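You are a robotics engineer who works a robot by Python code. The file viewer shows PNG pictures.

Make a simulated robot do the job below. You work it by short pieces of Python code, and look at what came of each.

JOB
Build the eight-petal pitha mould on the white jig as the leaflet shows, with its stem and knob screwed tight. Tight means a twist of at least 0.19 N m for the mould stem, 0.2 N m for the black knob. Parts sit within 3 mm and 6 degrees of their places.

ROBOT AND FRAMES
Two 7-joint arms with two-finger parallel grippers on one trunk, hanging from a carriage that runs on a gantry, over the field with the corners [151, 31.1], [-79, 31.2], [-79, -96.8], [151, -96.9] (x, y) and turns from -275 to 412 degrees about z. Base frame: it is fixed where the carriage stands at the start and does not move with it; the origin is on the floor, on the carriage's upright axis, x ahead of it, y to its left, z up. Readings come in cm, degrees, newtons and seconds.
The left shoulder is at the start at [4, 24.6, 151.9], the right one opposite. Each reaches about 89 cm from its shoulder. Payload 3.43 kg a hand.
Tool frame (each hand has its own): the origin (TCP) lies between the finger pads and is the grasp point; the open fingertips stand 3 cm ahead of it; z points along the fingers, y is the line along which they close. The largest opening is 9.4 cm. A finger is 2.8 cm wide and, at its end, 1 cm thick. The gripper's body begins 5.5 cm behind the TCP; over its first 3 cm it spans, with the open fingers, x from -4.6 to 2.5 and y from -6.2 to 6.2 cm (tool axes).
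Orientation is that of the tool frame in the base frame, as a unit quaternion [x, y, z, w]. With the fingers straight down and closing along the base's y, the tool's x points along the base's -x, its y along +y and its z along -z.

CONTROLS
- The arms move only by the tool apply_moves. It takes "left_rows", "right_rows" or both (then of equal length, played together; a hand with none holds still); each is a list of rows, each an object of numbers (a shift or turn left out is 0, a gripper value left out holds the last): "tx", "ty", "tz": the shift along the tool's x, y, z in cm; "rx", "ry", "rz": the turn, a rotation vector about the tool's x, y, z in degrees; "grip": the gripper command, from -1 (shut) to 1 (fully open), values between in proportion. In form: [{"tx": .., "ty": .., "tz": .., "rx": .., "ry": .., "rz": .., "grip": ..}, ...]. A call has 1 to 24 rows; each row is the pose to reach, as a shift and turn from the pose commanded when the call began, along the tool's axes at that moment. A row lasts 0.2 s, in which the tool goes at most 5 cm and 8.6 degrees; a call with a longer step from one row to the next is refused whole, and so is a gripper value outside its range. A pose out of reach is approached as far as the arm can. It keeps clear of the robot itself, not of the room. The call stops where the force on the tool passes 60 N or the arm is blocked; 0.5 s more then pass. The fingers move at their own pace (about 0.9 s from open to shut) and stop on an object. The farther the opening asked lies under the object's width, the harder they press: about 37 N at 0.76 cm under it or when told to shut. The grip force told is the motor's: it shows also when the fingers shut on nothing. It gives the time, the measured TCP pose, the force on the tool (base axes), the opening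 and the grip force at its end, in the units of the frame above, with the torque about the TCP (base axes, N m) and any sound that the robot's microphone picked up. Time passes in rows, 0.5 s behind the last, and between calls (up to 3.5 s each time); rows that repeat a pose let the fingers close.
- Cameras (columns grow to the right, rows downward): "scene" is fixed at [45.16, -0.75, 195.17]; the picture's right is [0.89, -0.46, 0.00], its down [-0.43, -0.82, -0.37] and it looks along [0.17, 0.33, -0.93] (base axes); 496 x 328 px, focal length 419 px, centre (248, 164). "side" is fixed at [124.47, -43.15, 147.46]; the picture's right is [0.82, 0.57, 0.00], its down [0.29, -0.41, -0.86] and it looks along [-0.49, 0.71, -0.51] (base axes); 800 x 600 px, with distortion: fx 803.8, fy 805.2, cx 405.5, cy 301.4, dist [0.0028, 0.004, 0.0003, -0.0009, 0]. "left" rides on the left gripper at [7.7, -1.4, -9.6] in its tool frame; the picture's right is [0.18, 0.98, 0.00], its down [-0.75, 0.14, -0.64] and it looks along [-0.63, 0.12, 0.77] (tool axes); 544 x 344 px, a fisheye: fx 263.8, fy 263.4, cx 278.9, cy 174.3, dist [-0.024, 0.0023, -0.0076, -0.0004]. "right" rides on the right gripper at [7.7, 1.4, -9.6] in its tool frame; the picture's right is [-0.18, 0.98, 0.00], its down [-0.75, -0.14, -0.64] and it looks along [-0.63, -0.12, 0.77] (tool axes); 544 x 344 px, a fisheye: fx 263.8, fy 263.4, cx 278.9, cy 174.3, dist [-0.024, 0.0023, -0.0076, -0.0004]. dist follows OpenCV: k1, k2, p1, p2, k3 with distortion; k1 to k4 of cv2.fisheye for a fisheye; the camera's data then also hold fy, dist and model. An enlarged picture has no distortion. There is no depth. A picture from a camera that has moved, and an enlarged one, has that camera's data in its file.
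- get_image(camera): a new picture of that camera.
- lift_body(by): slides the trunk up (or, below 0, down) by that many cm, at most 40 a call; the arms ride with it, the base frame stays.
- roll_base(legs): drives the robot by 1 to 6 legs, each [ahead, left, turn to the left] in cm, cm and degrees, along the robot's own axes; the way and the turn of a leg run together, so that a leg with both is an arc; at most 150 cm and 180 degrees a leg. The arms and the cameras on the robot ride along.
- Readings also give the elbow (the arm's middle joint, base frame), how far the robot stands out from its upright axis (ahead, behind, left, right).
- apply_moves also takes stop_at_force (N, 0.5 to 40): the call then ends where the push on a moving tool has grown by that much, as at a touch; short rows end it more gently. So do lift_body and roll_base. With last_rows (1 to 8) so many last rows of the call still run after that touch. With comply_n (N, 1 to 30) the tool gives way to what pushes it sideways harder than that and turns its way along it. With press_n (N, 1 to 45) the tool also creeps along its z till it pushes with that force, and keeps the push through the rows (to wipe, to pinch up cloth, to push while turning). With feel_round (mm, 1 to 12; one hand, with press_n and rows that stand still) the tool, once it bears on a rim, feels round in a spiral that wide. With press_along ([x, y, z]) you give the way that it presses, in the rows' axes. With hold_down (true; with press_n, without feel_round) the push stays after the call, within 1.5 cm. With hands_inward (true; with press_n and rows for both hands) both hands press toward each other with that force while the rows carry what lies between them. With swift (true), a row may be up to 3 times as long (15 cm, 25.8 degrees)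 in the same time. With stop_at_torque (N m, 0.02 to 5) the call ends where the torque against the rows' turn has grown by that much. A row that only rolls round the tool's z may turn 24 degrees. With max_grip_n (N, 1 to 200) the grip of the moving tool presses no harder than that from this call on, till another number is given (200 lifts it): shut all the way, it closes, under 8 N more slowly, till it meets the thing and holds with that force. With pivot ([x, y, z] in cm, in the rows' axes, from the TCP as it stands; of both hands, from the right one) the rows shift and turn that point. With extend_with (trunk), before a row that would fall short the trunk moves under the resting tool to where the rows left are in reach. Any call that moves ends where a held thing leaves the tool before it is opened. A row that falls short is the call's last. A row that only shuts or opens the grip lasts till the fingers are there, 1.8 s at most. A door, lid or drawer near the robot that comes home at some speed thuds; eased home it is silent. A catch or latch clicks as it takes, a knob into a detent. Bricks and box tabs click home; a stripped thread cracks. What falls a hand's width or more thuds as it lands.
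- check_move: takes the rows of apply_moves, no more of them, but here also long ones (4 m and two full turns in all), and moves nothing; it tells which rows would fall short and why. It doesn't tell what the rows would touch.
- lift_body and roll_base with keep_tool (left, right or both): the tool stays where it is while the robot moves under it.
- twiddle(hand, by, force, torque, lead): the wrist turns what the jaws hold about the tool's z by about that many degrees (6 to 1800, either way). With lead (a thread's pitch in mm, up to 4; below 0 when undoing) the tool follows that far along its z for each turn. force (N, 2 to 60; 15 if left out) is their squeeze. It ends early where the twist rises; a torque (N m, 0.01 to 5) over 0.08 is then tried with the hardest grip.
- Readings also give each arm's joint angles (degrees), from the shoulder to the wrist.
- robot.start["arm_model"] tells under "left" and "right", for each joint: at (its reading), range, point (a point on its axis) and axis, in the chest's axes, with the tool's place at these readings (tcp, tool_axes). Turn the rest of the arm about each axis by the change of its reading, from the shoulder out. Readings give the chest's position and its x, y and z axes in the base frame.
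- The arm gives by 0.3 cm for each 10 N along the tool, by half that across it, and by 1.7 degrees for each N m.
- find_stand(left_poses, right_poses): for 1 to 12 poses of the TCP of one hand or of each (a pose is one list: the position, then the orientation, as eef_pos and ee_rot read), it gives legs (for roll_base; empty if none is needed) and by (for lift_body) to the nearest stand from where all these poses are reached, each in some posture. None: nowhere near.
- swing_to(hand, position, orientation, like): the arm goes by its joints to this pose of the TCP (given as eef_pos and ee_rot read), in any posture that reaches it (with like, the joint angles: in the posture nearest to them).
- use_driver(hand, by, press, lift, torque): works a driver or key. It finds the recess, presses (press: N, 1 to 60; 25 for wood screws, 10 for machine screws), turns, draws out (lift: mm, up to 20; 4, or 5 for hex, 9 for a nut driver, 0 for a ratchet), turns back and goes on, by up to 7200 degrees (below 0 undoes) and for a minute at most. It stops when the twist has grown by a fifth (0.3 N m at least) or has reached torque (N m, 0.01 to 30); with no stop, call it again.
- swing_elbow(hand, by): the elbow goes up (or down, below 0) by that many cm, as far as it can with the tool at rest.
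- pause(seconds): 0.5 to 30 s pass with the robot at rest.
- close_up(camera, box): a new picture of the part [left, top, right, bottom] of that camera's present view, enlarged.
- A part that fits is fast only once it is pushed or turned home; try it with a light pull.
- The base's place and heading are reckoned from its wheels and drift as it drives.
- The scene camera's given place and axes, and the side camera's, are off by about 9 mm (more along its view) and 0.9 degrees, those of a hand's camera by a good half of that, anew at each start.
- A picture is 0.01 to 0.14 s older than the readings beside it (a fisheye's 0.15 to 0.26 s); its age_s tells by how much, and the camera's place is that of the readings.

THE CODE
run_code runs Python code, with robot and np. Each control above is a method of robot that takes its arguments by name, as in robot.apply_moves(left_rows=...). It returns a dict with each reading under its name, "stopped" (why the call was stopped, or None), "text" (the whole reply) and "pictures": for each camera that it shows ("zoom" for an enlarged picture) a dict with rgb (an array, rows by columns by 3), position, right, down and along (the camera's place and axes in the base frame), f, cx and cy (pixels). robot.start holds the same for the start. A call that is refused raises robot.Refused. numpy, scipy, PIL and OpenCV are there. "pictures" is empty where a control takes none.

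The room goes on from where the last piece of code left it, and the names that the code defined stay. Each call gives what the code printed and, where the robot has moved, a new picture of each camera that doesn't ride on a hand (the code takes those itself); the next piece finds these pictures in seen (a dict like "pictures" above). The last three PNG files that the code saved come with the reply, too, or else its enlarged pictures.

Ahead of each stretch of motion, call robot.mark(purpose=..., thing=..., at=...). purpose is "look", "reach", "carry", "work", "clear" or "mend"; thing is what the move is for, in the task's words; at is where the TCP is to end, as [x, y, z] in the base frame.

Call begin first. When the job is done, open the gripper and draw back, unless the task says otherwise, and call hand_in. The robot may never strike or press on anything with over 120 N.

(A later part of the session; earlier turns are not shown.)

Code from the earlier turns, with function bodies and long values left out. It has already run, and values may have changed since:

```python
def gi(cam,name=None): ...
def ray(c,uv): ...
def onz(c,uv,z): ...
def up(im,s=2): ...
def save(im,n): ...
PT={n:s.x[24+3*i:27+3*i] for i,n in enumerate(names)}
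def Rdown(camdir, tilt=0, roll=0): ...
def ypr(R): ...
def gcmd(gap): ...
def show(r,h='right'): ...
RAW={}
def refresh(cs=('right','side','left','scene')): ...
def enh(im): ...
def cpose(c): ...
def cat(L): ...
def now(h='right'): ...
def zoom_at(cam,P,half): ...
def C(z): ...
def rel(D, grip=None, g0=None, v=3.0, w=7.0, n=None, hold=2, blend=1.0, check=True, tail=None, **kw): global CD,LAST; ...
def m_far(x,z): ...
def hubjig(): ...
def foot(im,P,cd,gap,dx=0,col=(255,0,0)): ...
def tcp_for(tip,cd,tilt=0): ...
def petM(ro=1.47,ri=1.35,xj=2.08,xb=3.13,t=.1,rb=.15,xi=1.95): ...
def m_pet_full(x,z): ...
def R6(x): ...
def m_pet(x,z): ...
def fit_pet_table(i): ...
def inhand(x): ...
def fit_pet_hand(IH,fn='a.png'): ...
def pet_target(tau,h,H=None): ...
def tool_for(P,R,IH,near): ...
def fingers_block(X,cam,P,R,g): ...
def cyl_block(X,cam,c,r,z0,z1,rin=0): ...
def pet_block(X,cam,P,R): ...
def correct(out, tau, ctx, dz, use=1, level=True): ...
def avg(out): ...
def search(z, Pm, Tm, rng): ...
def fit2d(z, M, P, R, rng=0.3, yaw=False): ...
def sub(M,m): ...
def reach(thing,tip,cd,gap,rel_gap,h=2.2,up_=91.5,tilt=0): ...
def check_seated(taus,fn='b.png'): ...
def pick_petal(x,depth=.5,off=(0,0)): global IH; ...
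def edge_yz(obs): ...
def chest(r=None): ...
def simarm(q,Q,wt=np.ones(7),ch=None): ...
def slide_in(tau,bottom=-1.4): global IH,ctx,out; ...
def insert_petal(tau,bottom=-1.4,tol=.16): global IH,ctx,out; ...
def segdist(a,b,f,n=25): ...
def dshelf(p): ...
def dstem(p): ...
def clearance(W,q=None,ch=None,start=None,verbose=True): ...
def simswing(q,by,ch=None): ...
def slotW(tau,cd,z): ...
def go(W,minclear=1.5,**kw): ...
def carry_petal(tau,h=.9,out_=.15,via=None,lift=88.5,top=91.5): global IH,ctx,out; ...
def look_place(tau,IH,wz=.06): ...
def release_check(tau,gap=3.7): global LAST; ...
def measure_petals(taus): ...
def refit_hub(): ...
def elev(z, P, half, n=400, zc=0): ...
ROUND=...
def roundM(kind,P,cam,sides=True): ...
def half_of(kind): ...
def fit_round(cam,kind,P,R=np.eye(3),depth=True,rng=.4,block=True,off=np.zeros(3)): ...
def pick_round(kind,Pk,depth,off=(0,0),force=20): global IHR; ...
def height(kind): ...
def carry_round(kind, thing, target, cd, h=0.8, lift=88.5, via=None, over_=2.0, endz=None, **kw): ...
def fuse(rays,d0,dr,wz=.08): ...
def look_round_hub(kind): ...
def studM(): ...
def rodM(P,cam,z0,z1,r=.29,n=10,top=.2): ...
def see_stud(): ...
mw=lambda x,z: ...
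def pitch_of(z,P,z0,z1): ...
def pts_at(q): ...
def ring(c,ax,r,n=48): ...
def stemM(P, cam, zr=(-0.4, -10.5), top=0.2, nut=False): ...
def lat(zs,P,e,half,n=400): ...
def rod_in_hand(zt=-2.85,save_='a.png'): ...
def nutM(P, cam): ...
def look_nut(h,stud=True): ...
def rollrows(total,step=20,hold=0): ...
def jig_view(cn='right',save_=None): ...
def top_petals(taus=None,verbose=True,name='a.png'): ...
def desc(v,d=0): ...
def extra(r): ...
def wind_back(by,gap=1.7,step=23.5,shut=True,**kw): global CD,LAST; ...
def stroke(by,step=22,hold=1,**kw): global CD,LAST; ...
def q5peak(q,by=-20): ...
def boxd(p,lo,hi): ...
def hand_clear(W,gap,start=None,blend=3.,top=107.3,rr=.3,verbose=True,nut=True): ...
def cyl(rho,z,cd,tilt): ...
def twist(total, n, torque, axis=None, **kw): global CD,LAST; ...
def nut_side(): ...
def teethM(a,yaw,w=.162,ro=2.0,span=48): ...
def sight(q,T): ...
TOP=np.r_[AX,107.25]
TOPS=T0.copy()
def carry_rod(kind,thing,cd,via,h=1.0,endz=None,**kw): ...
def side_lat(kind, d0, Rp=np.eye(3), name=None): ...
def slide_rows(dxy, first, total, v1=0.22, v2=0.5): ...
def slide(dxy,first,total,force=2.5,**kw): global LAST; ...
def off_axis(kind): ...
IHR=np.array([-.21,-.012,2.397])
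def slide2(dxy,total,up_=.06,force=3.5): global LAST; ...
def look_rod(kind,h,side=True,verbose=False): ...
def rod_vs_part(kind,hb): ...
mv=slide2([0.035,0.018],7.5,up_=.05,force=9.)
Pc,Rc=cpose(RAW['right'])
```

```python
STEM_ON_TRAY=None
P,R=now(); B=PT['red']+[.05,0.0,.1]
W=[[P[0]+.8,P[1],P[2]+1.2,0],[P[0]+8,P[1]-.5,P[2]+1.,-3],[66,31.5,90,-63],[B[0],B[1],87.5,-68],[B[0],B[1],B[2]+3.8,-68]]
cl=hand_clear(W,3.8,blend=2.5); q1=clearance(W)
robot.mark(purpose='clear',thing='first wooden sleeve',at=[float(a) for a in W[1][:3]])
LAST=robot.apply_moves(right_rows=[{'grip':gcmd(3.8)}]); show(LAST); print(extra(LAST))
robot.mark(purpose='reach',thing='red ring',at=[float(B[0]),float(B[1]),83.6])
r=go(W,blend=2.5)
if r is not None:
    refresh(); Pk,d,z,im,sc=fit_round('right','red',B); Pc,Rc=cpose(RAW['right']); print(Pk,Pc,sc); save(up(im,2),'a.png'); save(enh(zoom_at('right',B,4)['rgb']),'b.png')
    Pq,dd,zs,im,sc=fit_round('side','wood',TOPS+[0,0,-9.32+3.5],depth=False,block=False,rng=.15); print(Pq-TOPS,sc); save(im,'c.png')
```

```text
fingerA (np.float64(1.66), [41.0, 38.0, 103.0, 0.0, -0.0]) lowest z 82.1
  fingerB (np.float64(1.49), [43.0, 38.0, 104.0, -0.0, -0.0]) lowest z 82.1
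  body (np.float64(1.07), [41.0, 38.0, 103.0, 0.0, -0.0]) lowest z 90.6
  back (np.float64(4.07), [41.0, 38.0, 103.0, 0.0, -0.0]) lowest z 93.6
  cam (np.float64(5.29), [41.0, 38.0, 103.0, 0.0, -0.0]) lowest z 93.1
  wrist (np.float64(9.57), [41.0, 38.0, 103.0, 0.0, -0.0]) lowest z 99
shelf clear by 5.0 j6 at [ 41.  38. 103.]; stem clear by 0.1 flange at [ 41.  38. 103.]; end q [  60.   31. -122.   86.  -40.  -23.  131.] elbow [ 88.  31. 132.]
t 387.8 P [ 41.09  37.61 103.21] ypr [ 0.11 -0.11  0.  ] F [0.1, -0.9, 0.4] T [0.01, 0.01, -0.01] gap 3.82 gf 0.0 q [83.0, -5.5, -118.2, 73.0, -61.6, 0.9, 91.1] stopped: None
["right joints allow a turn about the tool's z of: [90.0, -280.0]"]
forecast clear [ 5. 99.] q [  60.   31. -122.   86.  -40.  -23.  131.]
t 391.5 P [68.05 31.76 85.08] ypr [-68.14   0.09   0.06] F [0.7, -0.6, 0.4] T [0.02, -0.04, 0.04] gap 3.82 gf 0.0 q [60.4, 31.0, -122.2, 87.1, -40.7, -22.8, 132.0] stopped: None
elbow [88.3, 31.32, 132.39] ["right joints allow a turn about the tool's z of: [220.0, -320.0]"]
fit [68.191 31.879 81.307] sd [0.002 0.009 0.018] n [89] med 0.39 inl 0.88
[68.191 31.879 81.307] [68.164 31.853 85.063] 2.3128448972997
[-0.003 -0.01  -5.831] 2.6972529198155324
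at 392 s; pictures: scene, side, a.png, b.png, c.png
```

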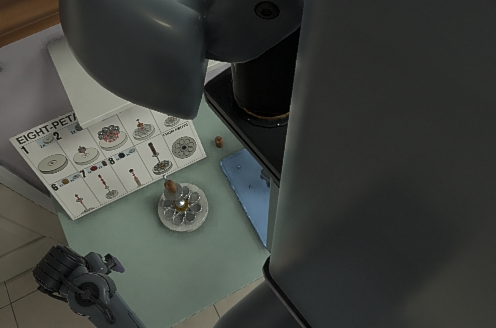

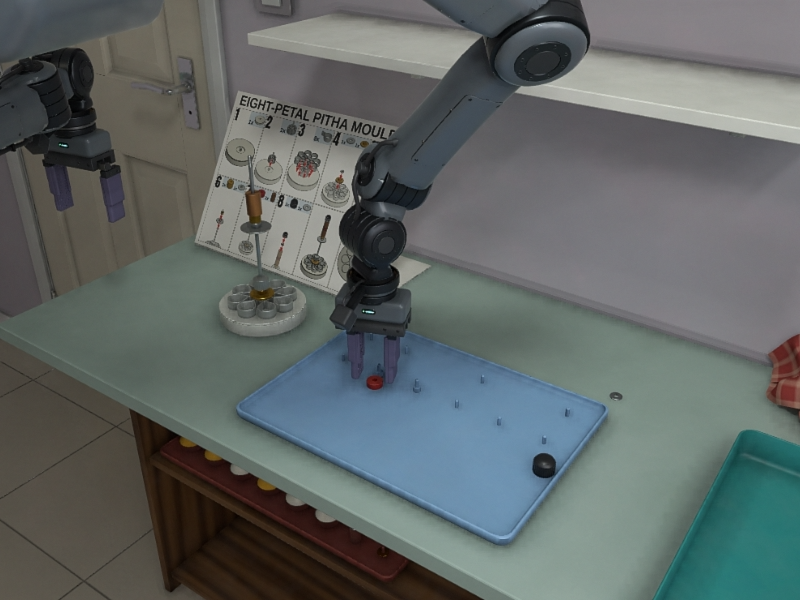

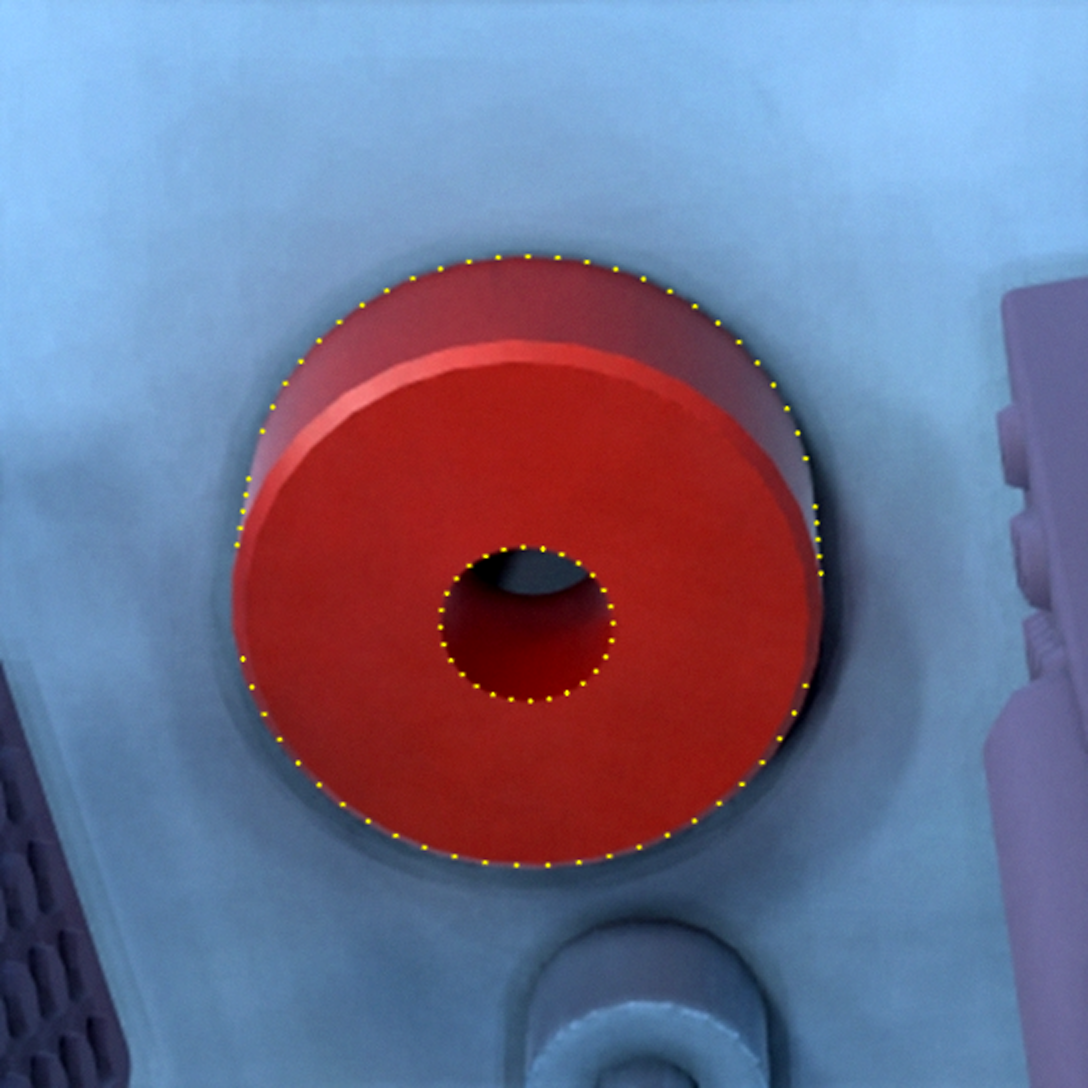

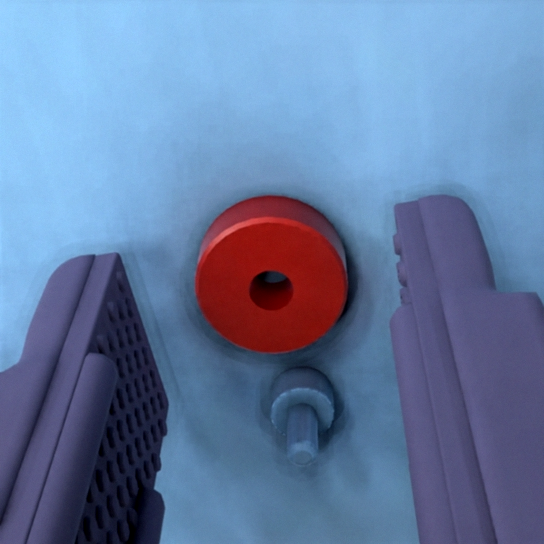

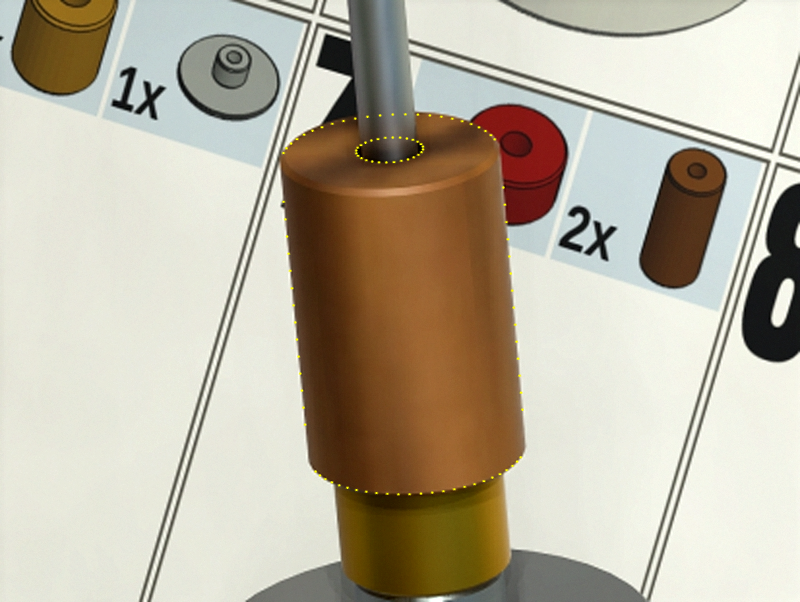

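```python
STACK=[('guard',-10.65),('bush',-9.32),('wood',-5.83)]
pick_round('red',Pk,.62,force=20)
STEM_ON_TRAY=False; TOPA=np.array([41.10,37.88,107.15])
P,R=now()
if 2.0<LAST['right_finger_gap']<2.5 and abs(IHR[2]-2.38)<.25:
    r=carry_rod('red','red ring',0,[[P[0],P[1],88.5,-68],[52,33,112,-8]],h=.55,endz=104.7,minclear=1.5)
    TOPA=np.array([41.08,37.78,107.1])
    if r is not None: d=look_rod('red',.55,side=False,verbose=True)
```

```text
t 393.6 P [68.05 31.63 83.73] ypr [-67.98   0.25   0.03] F [-0.2, -0.4, -0.7] T [0.01, 0.03, -0.06] gap 2.31 gf 17.5 q [58.6, 29.8, -122.2, 84.1, -39.3, -22.2, 130.7] stopped: None
["right joints allow a turn about the tool's z of: [210.0, -320.0]"]
fit [68.005 31.565 81.452] sd [0.002 0.009 0.015] n [76] med 0.34 inl 0.95
in hand [-0.046  0.019  2.285] score 1.99
to [ 41.146  37.899 110.885]
shelf clear by 3.1 body at [ 41.  38. 111.]; stem clear by 7.9 flange at [ 41.  38. 111.]; end q [  90.   -2. -112.   81.  -68.    4.   94.] elbow [ 68.  36. 148.]
sight 16.4
forecast clear [3.1 7.9] q [  90.   -2. -112.   81.  -68.    4.   94.]
t 397.3 P [ 41.32  38.21 111.07] ypr [-0.34 -0.34  0.11] F [0.0, -0.4, -0.5] T [0.03, 0.01, 0.03] gap 2.31 gf 17.6 q [90.6, -1.9, -112.1, 81.2, -67.9, 3.8, 94.9] stopped: None
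elbow [68.07, 35.93, 148.18] ["right joints allow a turn about the tool's z of: [80.0, -290.0]"]
fit [ 41.062  37.765 107.445] sd [0.008 0.002 0.025] n [155] med 0.32 inl 0.96
side lateral 0.359 (np.float64(-0.04), np.float64(-0.04)) hand [0.101 0.462 0.505] hand->side lateral 0.401 => hole from rod top [0.101 0.462] rod seen at [ 41.062  37.765 107.445] in hand [-0.051  0.022  2.285]
at 397 s; pictures: scene, side, c.png, a.png
```

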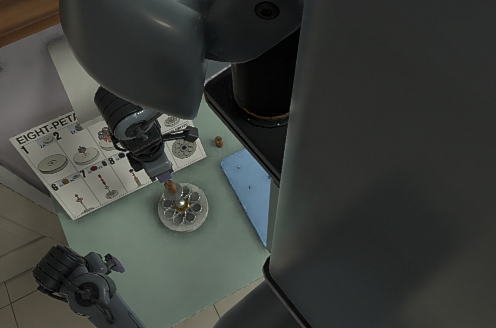

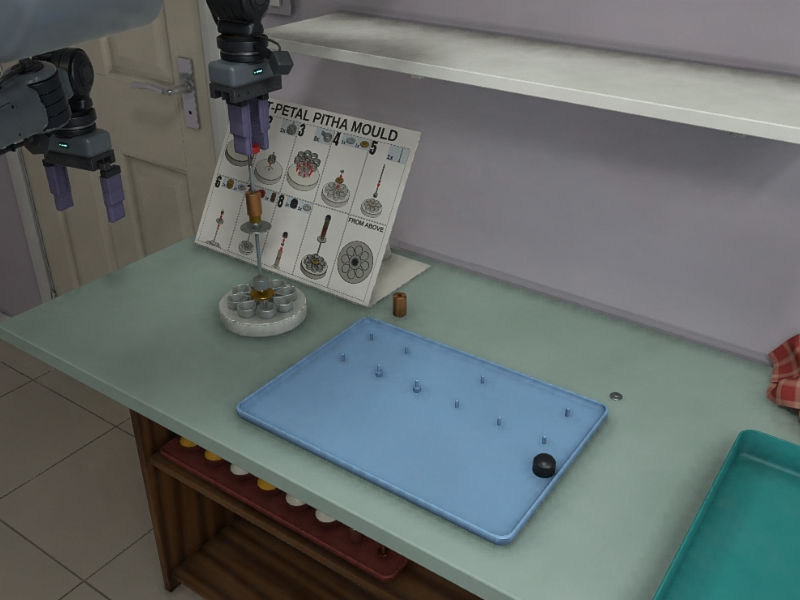

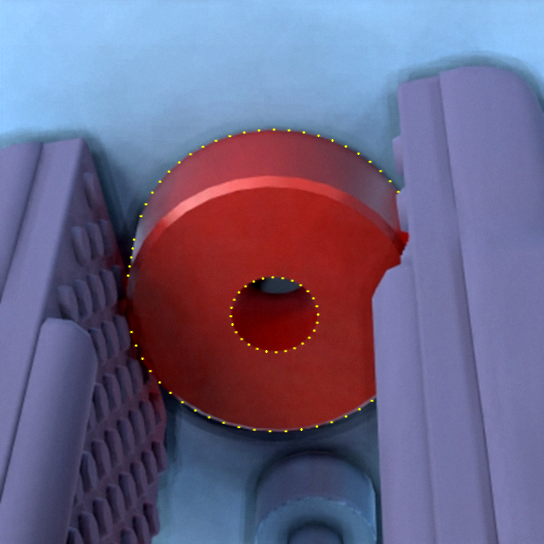

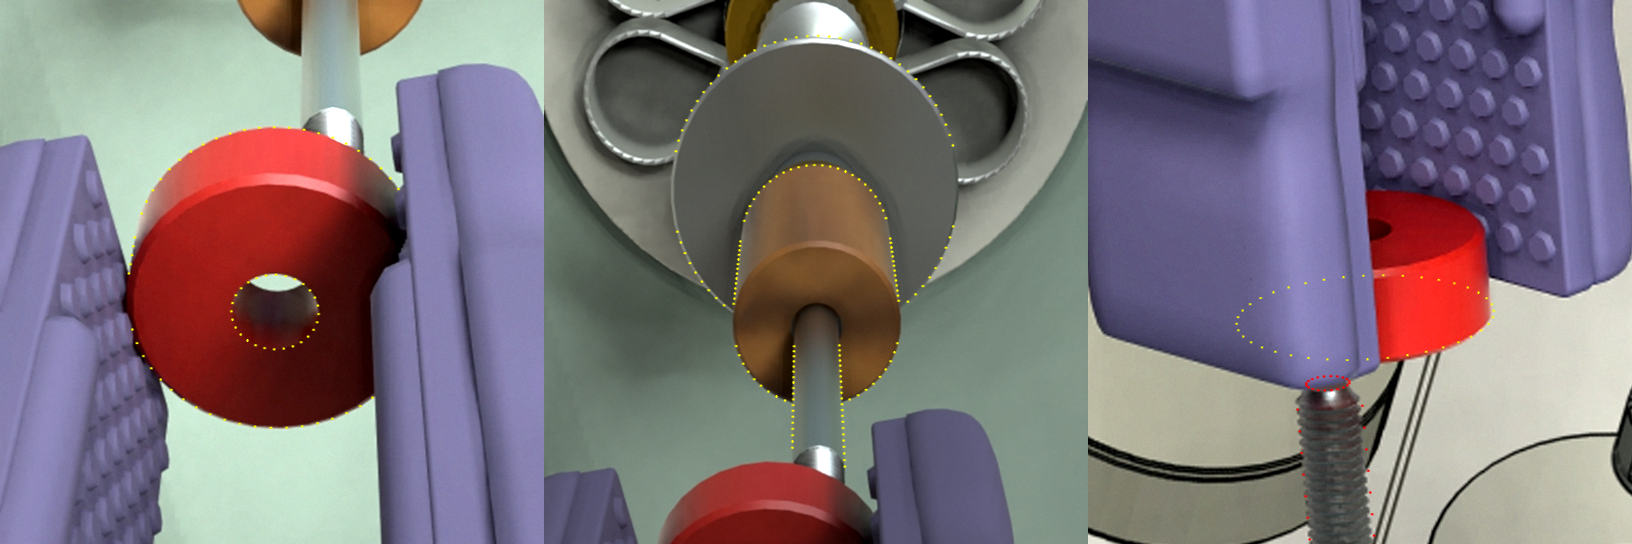

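```python
r=rel([[-.05,-.44,-.25]],v=.3,hold=2)
d=look_rod('red',.25,side=False,verbose=True)
```

```text
t 398.8 P [ 41.29  37.68 110.71] ypr [-0.46 -0.34  0.11] F [0.4, 0.1, -0.3] T [0.03, 0.0, 0.01] gap 2.31 gf 17.7 q [90.2, -2.0, -112.1, 81.8, -67.8, 3.2, 95.5] stopped: None
["right joints allow a turn about the tool's z of: [80.0, -290.0]"]
fit [ 41.21   37.737 107.318] sd [0.007 0.003 0.024] n [145] med 0.29 inl 0.94
side lateral 0.002 (np.float64(-0.02), np.float64(0.0)) hand [ 0.093 -0.074  0.152] hand->side lateral 0.012 => hole from rod top [ 0.093 -0.074] rod seen at [ 41.21   37.737 107.318] in hand [-0.052  0.021  2.285]
at 399 s; pictures: scene, side, a.png
```

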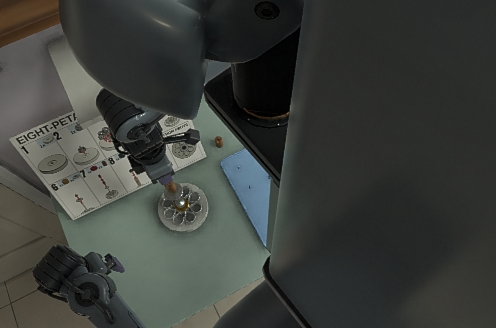

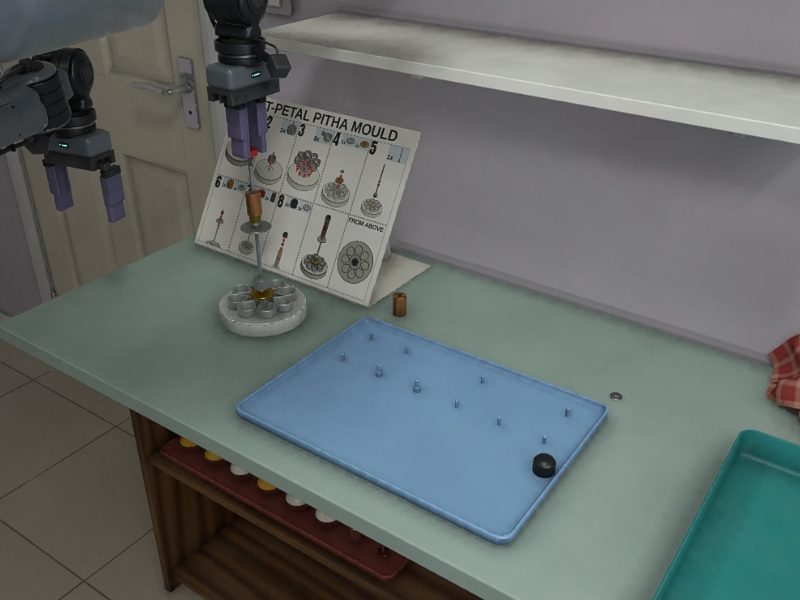

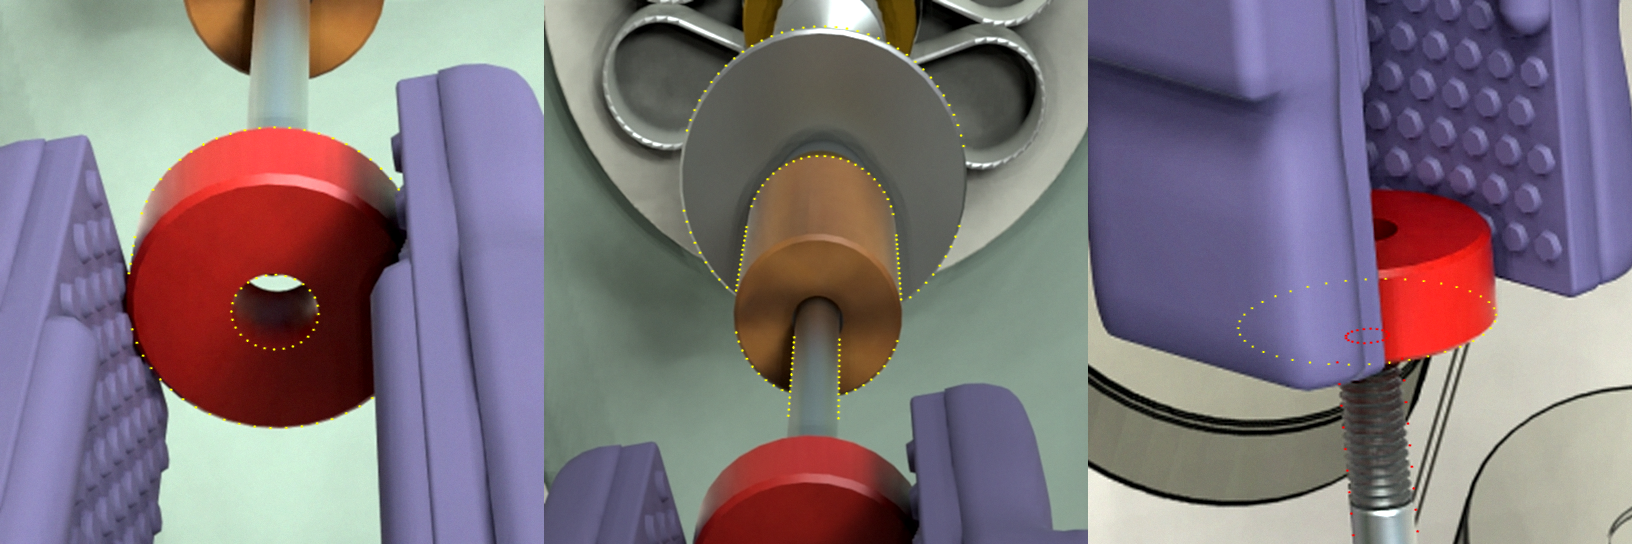

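```python
mv=slide([-.06,.05],.5,5.85,force=7.)
refresh(('right','side')); Pc,Rc=cpose(RAW['right'])
save(enh(zoom_at('side',Pc-(0,0,3),4)['rgb']),'a.png')
if mv[2]>-5: d=look_rod('red',.17+mv[2],side=False,verbose=True)
```

```text
t 402.2 P [ 41.15  37.81 104.82] ypr [-0.34 -0.34  0.11] F [0.9, -0.7, 0.0] T [0.01, -0.02, 0.0] gap 2.31 gf 17.8 q [85.2, -4.6, -117.1, 75.8, -62.7, 1.6, 93.0] stopped: None
moved [-0.161  0.041 -5.94 ] [66.28, 35.18, 144.23] [54.69, -5.08, 148.64]
at 402 s; pictures: scene, side, a.png
```

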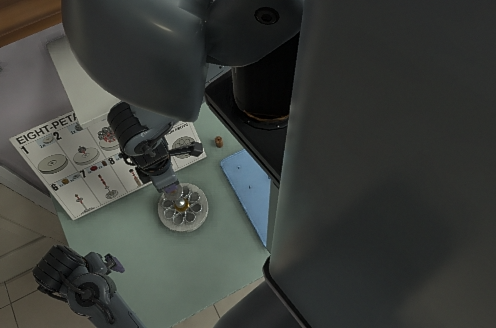

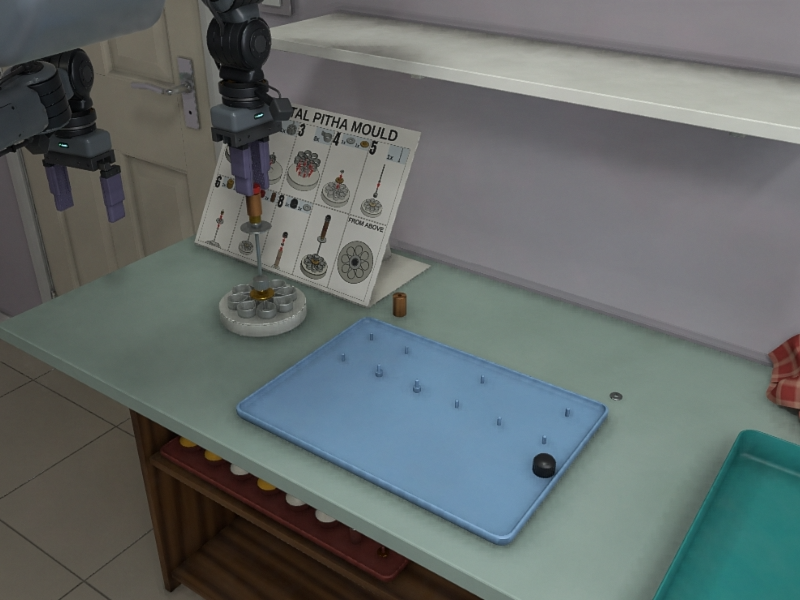

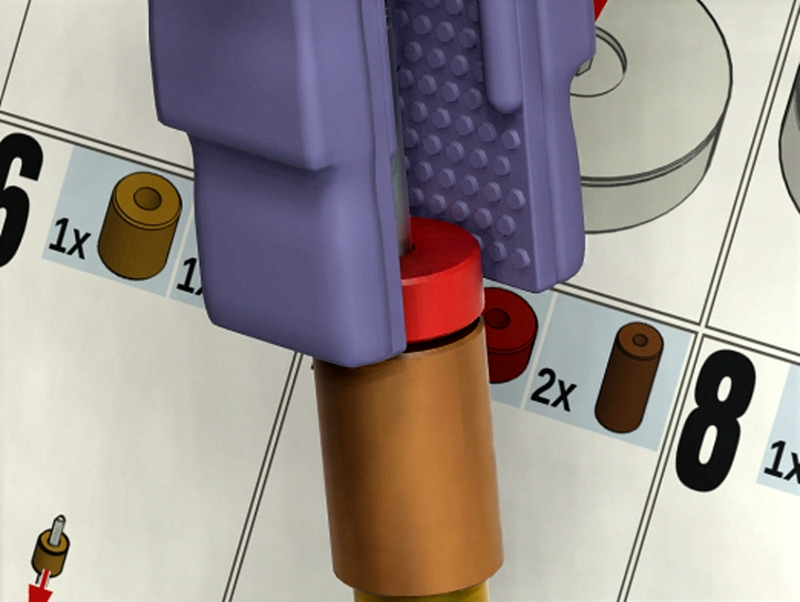

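```python
full=C(dict(RAW['side'],cam='side')); RAW['scene']=gi('scene'); fsn=C(dict(RAW['scene'],cam='scene'))
print('bottom right',onz(full,(370,306),79.65).round(1),'bottom left',onz(full,(195,243),79.65).round(1),'foot',onz(full,(430,265),79.65).round(1))
a=onz(full,(370,306),79.65); b=onz(full,(195,243),79.65); n_=(a-b)/np.linalg.norm(a-b); dr=ray(full,(420,132)); t=((a-full['position'])@n_)/(dr@n_); LT=full['position']+t*dr; print('top right',LT.round(1)); LB=a
B=PT['woodB']+[.05,0.0,.1]; P,R=now(); STEM_ON_TRAY=False
def tcp_at(Ptop,depth,cd,tilt,s=0.):
    Rt=Rdown(cd,tilt); return Ptop-[0,0,depth]-Rt@[s,0,3]
for cd,tl in((-45,-25),(-60,-25),(-60,-32),(-75,-30)):
    T=tcp_at(B,1.7,cd,tl); Rt=Rdown(cd,tl); L=T-1.8*Rt[:,2]
    W=[[P[0]+8,P[1]-.5,P[2]+.8,-3,0],[57,37,93,cd*.8,tl*.8],[*(T-5.5*Rt[:,2]),cd,tl],[*L,cd,tl]]
    print(cd,tl,T.round(1),end=' '); q1=clearance(W,start=np.r_[P+[7,0,.8],0,0,0])
    X=np.linspace(LB,LT,60); p=(X-T)@Rt; print('    leaflet edge to body',round(boxd(p,np.array([-4.6,-6.2,-13]),np.array([2.5,6.2,-5.5])).min(),1),'fingers',round(boxd(p,np.array([-1.4,-3.5,-5.5]),np.array([1.4,3.5,3])).min(),1))
    for cdr in(0,-15):
        T2=tcp_at(TOPA+[0,0,4.1],1.7,cdr,tl); W2=[[T[0],T[1],T[2]+2,cd,tl],[58,36,92,cd,tl],[52,33,112.5,cdr-5,tl],[T2[0]+1,T2[1]-.3,T2[2]+1.6,cdr,tl],[*T2,cdr,tl]]
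        print('    ',cdr,end=' '); q2=clearance(W2,q=q1,start=np.r_[T,cd,tl,0]); print('       sight',sight(q2,TOP))
```

```text
bottom right [53.4 50.3 79.6] bottom left [11.1 50.1 79.6] foot [53.3 68.9 79.6]
top right [ 53.3  64.8 106. ]
-45 -25 [59.9 50.2 84.3] shelf clear by 2.6 j5 at [61. 48. 89.]; stem clear by 5.6 flange at [ 48.  38. 106.]; end q [  61.   25. -121.   65.  -16.  -12.   96.] elbow [ 85.  32. 132.]
    leaflet edge to body 6.8 fingers 2.9
     0 shelf clear by 3.2 body at [ 42.  38. 112.]; stem clear by 9.4 flange at [ 42.  38. 112.]; end q [  90.   19. -112.  101.  -43.   -5.   90.] elbow [ 80.  37. 147.]
       sight 16.1
     -15 shelf clear by 3.3 forearm at [60. 50. 86.]; stem clear by 9.4 flange at [ 42.  37. 112.]; end q [  87.   19. -109.  105.  -47.  -15.  106.] elbow [ 80.  37. 146.]
       sight 16.1
-60 -25 [59.6 50.  84.3] shelf clear by 3.5 j5 at [60. 47. 89.]; stem clear by 5.6 flange at [ 48.  38. 106.]; end q [  60.   23. -119.   67.  -19.  -21.  111.] elbow [ 84.  32. 131.]
    leaflet edge to body 6.4 fingers 2.2
     0 shelf clear by 3.2 body at [ 42.  38. 112.]; stem clear by 9.4 flange at [ 42.  38. 112.]; end q [  90.   19. -113.  101.  -42.   -5.   91.] elbow [ 80.  37. 148.]
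       sight 16.1
     -15 shelf clear by 4.0 forearm at [60. 50. 86.]; stem clear by 9.4 flange at [ 42.  37. 112.]; end q [  87.   19. -109.  105.  -47.  -15.  106.] elbow [ 80.  37. 146.]
       sight 16.1
-60 -32 [59.8 49.7 84.1] shelf clear by 5.1 j5 at [53. 37. 99.]; stem clear by 5.6 flange at [ 48.  38. 106.]; end q [  58.   26. -121.   70.   -7.  -25.  106.] elbow [ 85.  31. 131.]
    leaflet edge to body 7.4 fingers 2.3
     0 shelf clear by 3.3 body at [ 43.  38. 112.]; stem clear by 9.2 flange at [ 43.  38. 112.]; end q [  90.   23. -117.  104.  -32.   -6.   88.] elbow [ 82.  37. 147.]
       sight 16.1
     -15 shelf clear by 4.9 body at [ 43.  37. 112.]; stem clear by 9.2 flange at [ 43.  37. 112.]; end q [  87.   23. -112.  108.  -36.  -19.  101.] elbow [ 83.  37. 146.]
       sight 16.1
-75 -30 [59.4 49.7 84.2] shelf clear by 5.2 j6 at [ 48.  38. 106.]; stem clear by 5.6 flange at [ 48.  38. 106.]; end q [  58.   22. -119.   69.  -17.  -34.  123.] elbow [ 83.  32. 130.]
    leaflet edge to body 6.3 fingers 1.9
     0 shelf clear by 3.2 body at [ 43.  38. 112.]; stem clear by 9.3 flange at [ 43.  38. 112.]; end q [  92.   21. -118.  104.  -33.   -5.   90.] elbow [ 81.  37. 149.]
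       sight 16.1
     -15 shelf clear by 4.8 body at [ 43.  37. 112.]; stem clear by 9.3 flange at [ 43.  37. 112.]; end q [  88.   22. -113.  107.  -38.  -17.  103.] elbow [ 82.  37. 146.]
       sight 16.1
at 402 s; pictures: none, as the robot has not moved
```

```python
STEM_ON_TRAY=None
cd,tl=-60,-25; T=tcp_at(B,1.7,cd,tl); Rt=Rdown(cd,tl); L=T-2.0*Rt[:,2]; P,R=now()
W=[[P[0]+.8,P[1],P[2]+1.,0,0],[P[0]+8,P[1]-.8,P[2]+.8,-5,-2],[57,36.5,94,-48,-21],[*(T-5.5*Rt[:,2]),cd,tl],[*L,cd,tl]]
cl=hand_clear(W,3.9,blend=2.5,rr=1.2,top=102.3); q1=clearance(W)
robot.mark(purpose='clear',thing='red ring',at=[float(a) for a in W[1][:3]])
LAST=robot.apply_moves(right_rows=[{'grip':gcmd(3.9)}]); show(LAST); print(extra(LAST))
robot.mark(purpose='reach',thing='second wooden sleeve',at=[float(a) for a in T])
r=go(W,blend=2.5,minclear=2.5)
if r is not None:
    refresh(); Pk,d,z,im,sc=fit_round('right','wood',B); Pc,Rc=cpose(RAW['right']); print(Pk,Pc,sc); save(up(im,2),'a.png')
    Pq,dd,zs,im,sc=fit_round('side','red',TOPS+[0,0,-5.83+.9],depth=False,block=False,rng=.15); print(Pq-TOPS,sc); save(im,'c.png')
```

```text
fingerA (np.float64(0.72), [41.0, 38.0, 105.0, -0.0, -0.0]) lowest z 82.8
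  fingerB (np.float64(0.74), [43.0, 38.0, 106.0, -1.0, -0.0]) lowest z 82.8
  body (np.float64(6.78), [41.0, 38.0, 105.0, -0.0, -0.0]) lowest z 90.0
  back (np.float64(9.31), [54.0, 37.0, 98.0, -33.0, -14.0]) lowest z 92.1
  cam (np.float64(10.05), [41.0, 38.0, 105.0, -0.0, -0.0]) lowest z 89.0
  wrist (np.float64(13.01), [58.0, 39.0, 93.0, -51.0, -22.0]) lowest z 96.5
shelf clear by 3.5 j5 at [60. 47. 89.]; stem clear by 1.7 flange at [ 41.  38. 105.]; end q [  61.   24. -120.   68.  -19.  -21.  111.] elbow [ 84.  32. 132.]
t 403.0 P [ 41.14  37.81 104.82] ypr [ 0.11 -0.23  0.  ] F [-0.3, -0.1, 0.0] T [0.02, -0.01, 0.0] gap 3.89 gf 0.0 q [85.3, -4.6, -117.2, 75.8, -62.6, 1.7, 92.6] stopped: None
["right joints allow a turn about the tool's z of: [90.0, -280.0]"]
forecast clear [ 3.5 99. ] q [  61.   24. -120.   68.  -19.  -21.  111.]
t 406.6 P [60.01 49.07 86.13] ypr [-60.09 -24.89  -0.12] F [-0.6, 0.3, -0.2] T [-0.02, -0.01, 0.02] gap 3.89 gf 0.1 q [60.1, 23.7, -118.8, 67.6, -18.7, -21.3, 110.3] stopped: None
elbow [83.83, 31.69, 131.38] ["right joints allow a turn about the tool's z of: [190.0, -300.0]"]
fit [59.008 50.993 83.212] sd [0.007 0.015 0.012] n [96] med 0.48 inl 0.95
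[59.008 50.993 83.212] [60.142 49.04  86.044] 1.8555643301194056
[-0.034 -0.027 -4.916] 2.206903140312211
at 407 s; pictures: scene, side, a.png, c.png
```

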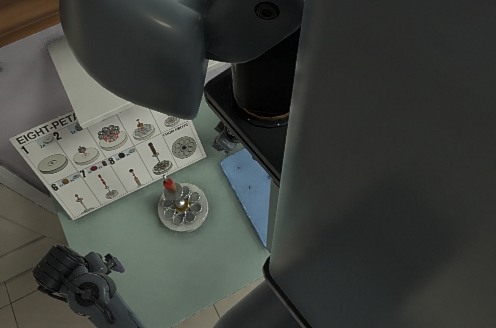

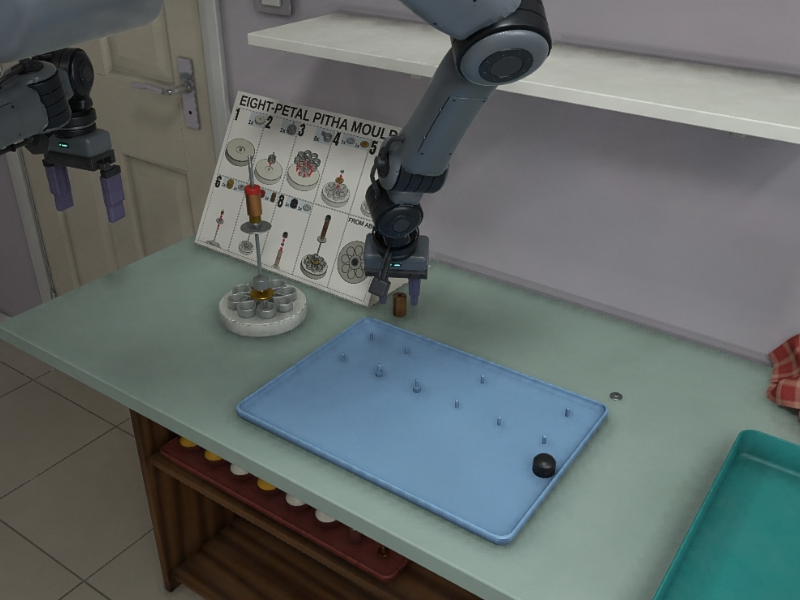

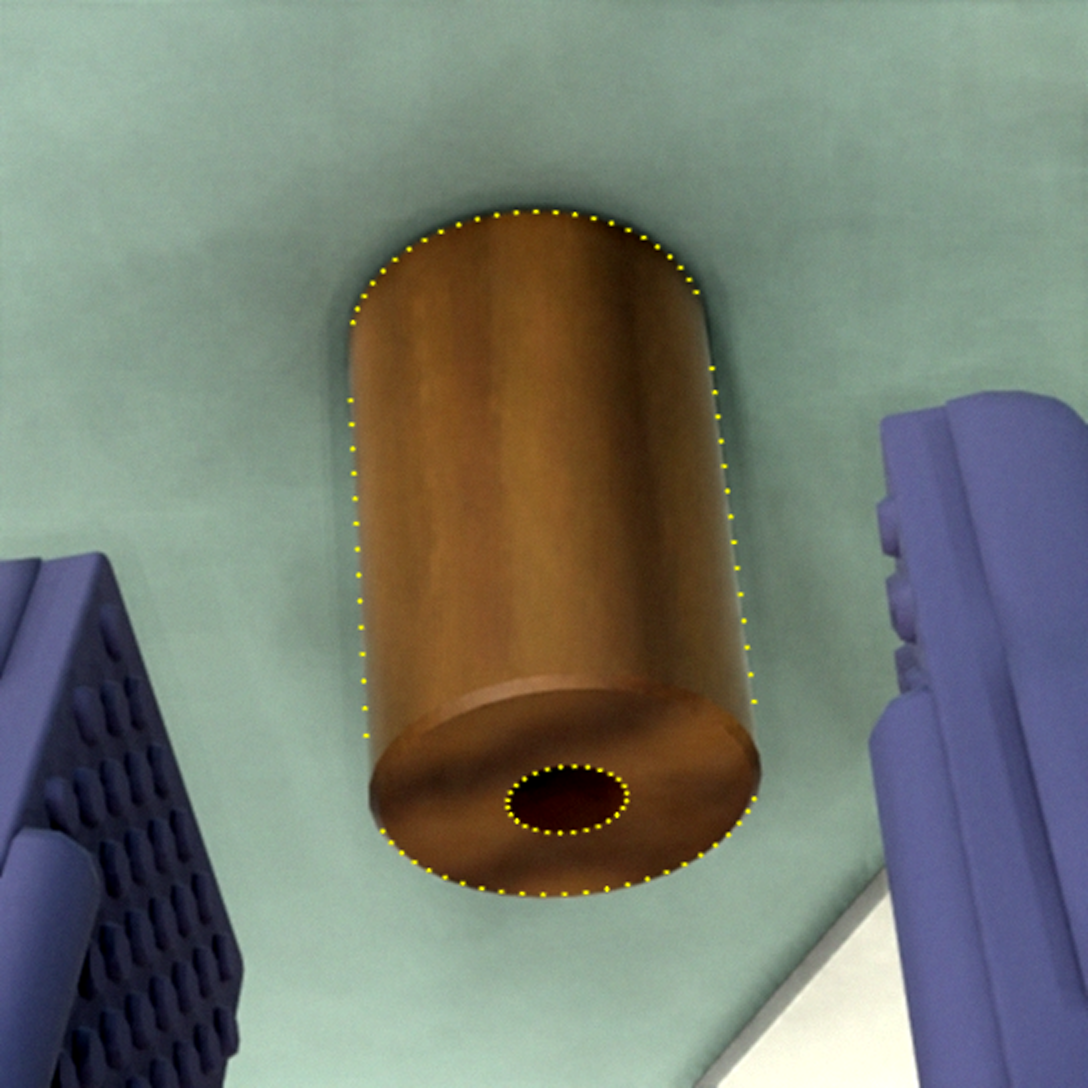

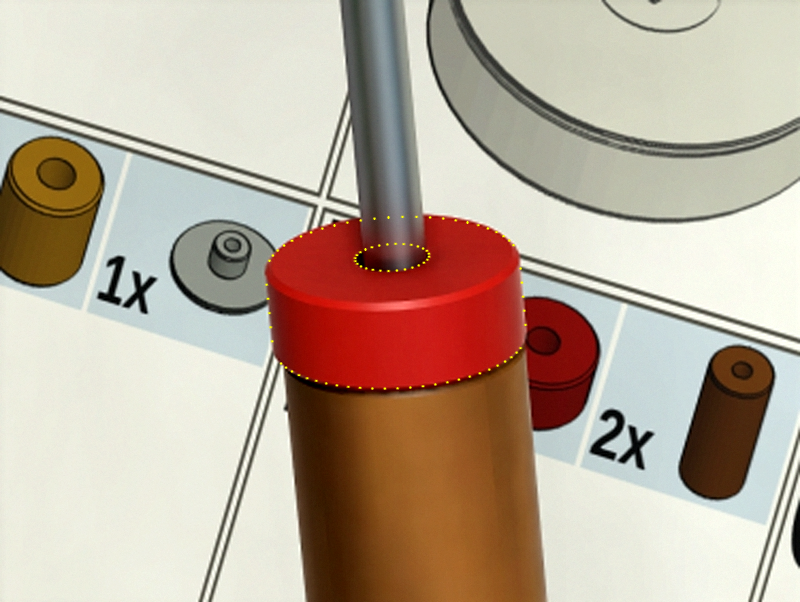

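```python
STACK=[('guard',-10.65),('bush',-9.32),('wood',-5.83),('red',-4.93)]
dmove=Pk-[0,0,1.7]-(Pc+3*Rc[:,2]); print(dmove)
r=rel([dmove],v=1.4,hold=1,tail=-1,max_grip_n=20)
RAW['right']=gi('right'); Pc,Rc=cpose(RAW['right']); P1,d,z,im,sc=fit_round('right','wood',Pc+3*Rc[:,2]+[0,0,1.7]); IHR=Rc.T@(P1-Pc); TILT=ypr(Rc)[1]; print('in hand',IHR,TILT,sc); save(im,'c.png')
if 2.0<LAST['right_finger_gap']<2.4 and sc>1.2:
    STEM_ON_TRAY=False; cdr=-5; T2=TOPA+[0,0,.6+3.5]-Rdown(cdr,TILT)@IHR; P,R=now()
    W2=[[P[0],P[1],P[2]+2.5,-60,TILT],[58,36,92,-50,TILT],[53,33,112.8,cdr-5,TILT],[T2[0]+1,T2[1]-.3,T2[2]+1.6,cdr,TILT],[*T2,cdr,TILT]]
    robot.mark(purpose='carry',thing='second wooden sleeve',at=[float(T2[0]),float(T2[1]),float(T2[2]-5.5)])
    r=go(W2,blend=2.5,minclear=2.)
    if r is not None:
        refresh(('right','side')); Pc,Rc=cpose(RAW['right']); print(T2,Pc)
        save(enh(zoom_at('side',TOPS+(0,0,.8),2.6)['rgb']),'a.png'); save(up(enh(zoom_at('right',TOPA+(0,0,-.5),5)['rgb']),2),'b.png')
```

```text
[-0.495  0.862 -1.811]
t 409.0 P [59.67 50.03 84.46] ypr [-60.09 -24.89  -0.12] F [0.7, -0.5, 0.9] T [0.0, -0.03, 0.01] gap 2.11 gf 17.4 q [57.7, 20.5, -118.3, 60.4, -17.7, -18.3, 109.0] stopped: None
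["right joints allow a turn about the tool's z of: [200.0, -300.0]"]
fit [58.973 51.129 83.31 ] sd [0.006 0.018 0.013] n [73] med 0.54 inl 0.93
in hand [-0.678  0.014  1.357] -24.867175992722924 1.8842013011476992
forecast clear [3.6 9.3] q [  90.   18. -113.  102.  -43.   -8.   96.]
t 413.1 P [ 42.09  37.44 112.21] ypr [ -5.22 -24.86   0.26] F [0.0, 0.9, -0.4] T [0.02, -0.02, -0.01] gap 2.11 gf 17.7 q [90.1, 17.4, -113.9, 102.1, -41.9, -8.6, 96.6] stopped: None
elbow [79.31, 37.26, 147.91] ["right joints allow a turn about the tool's z of: [90.0, -290.0]"]
[ 42.262  37.691 112.146] [ 42.087  37.493 112.021]
at 413 s; pictures: scene, side, c.png, a.png, b.png
```

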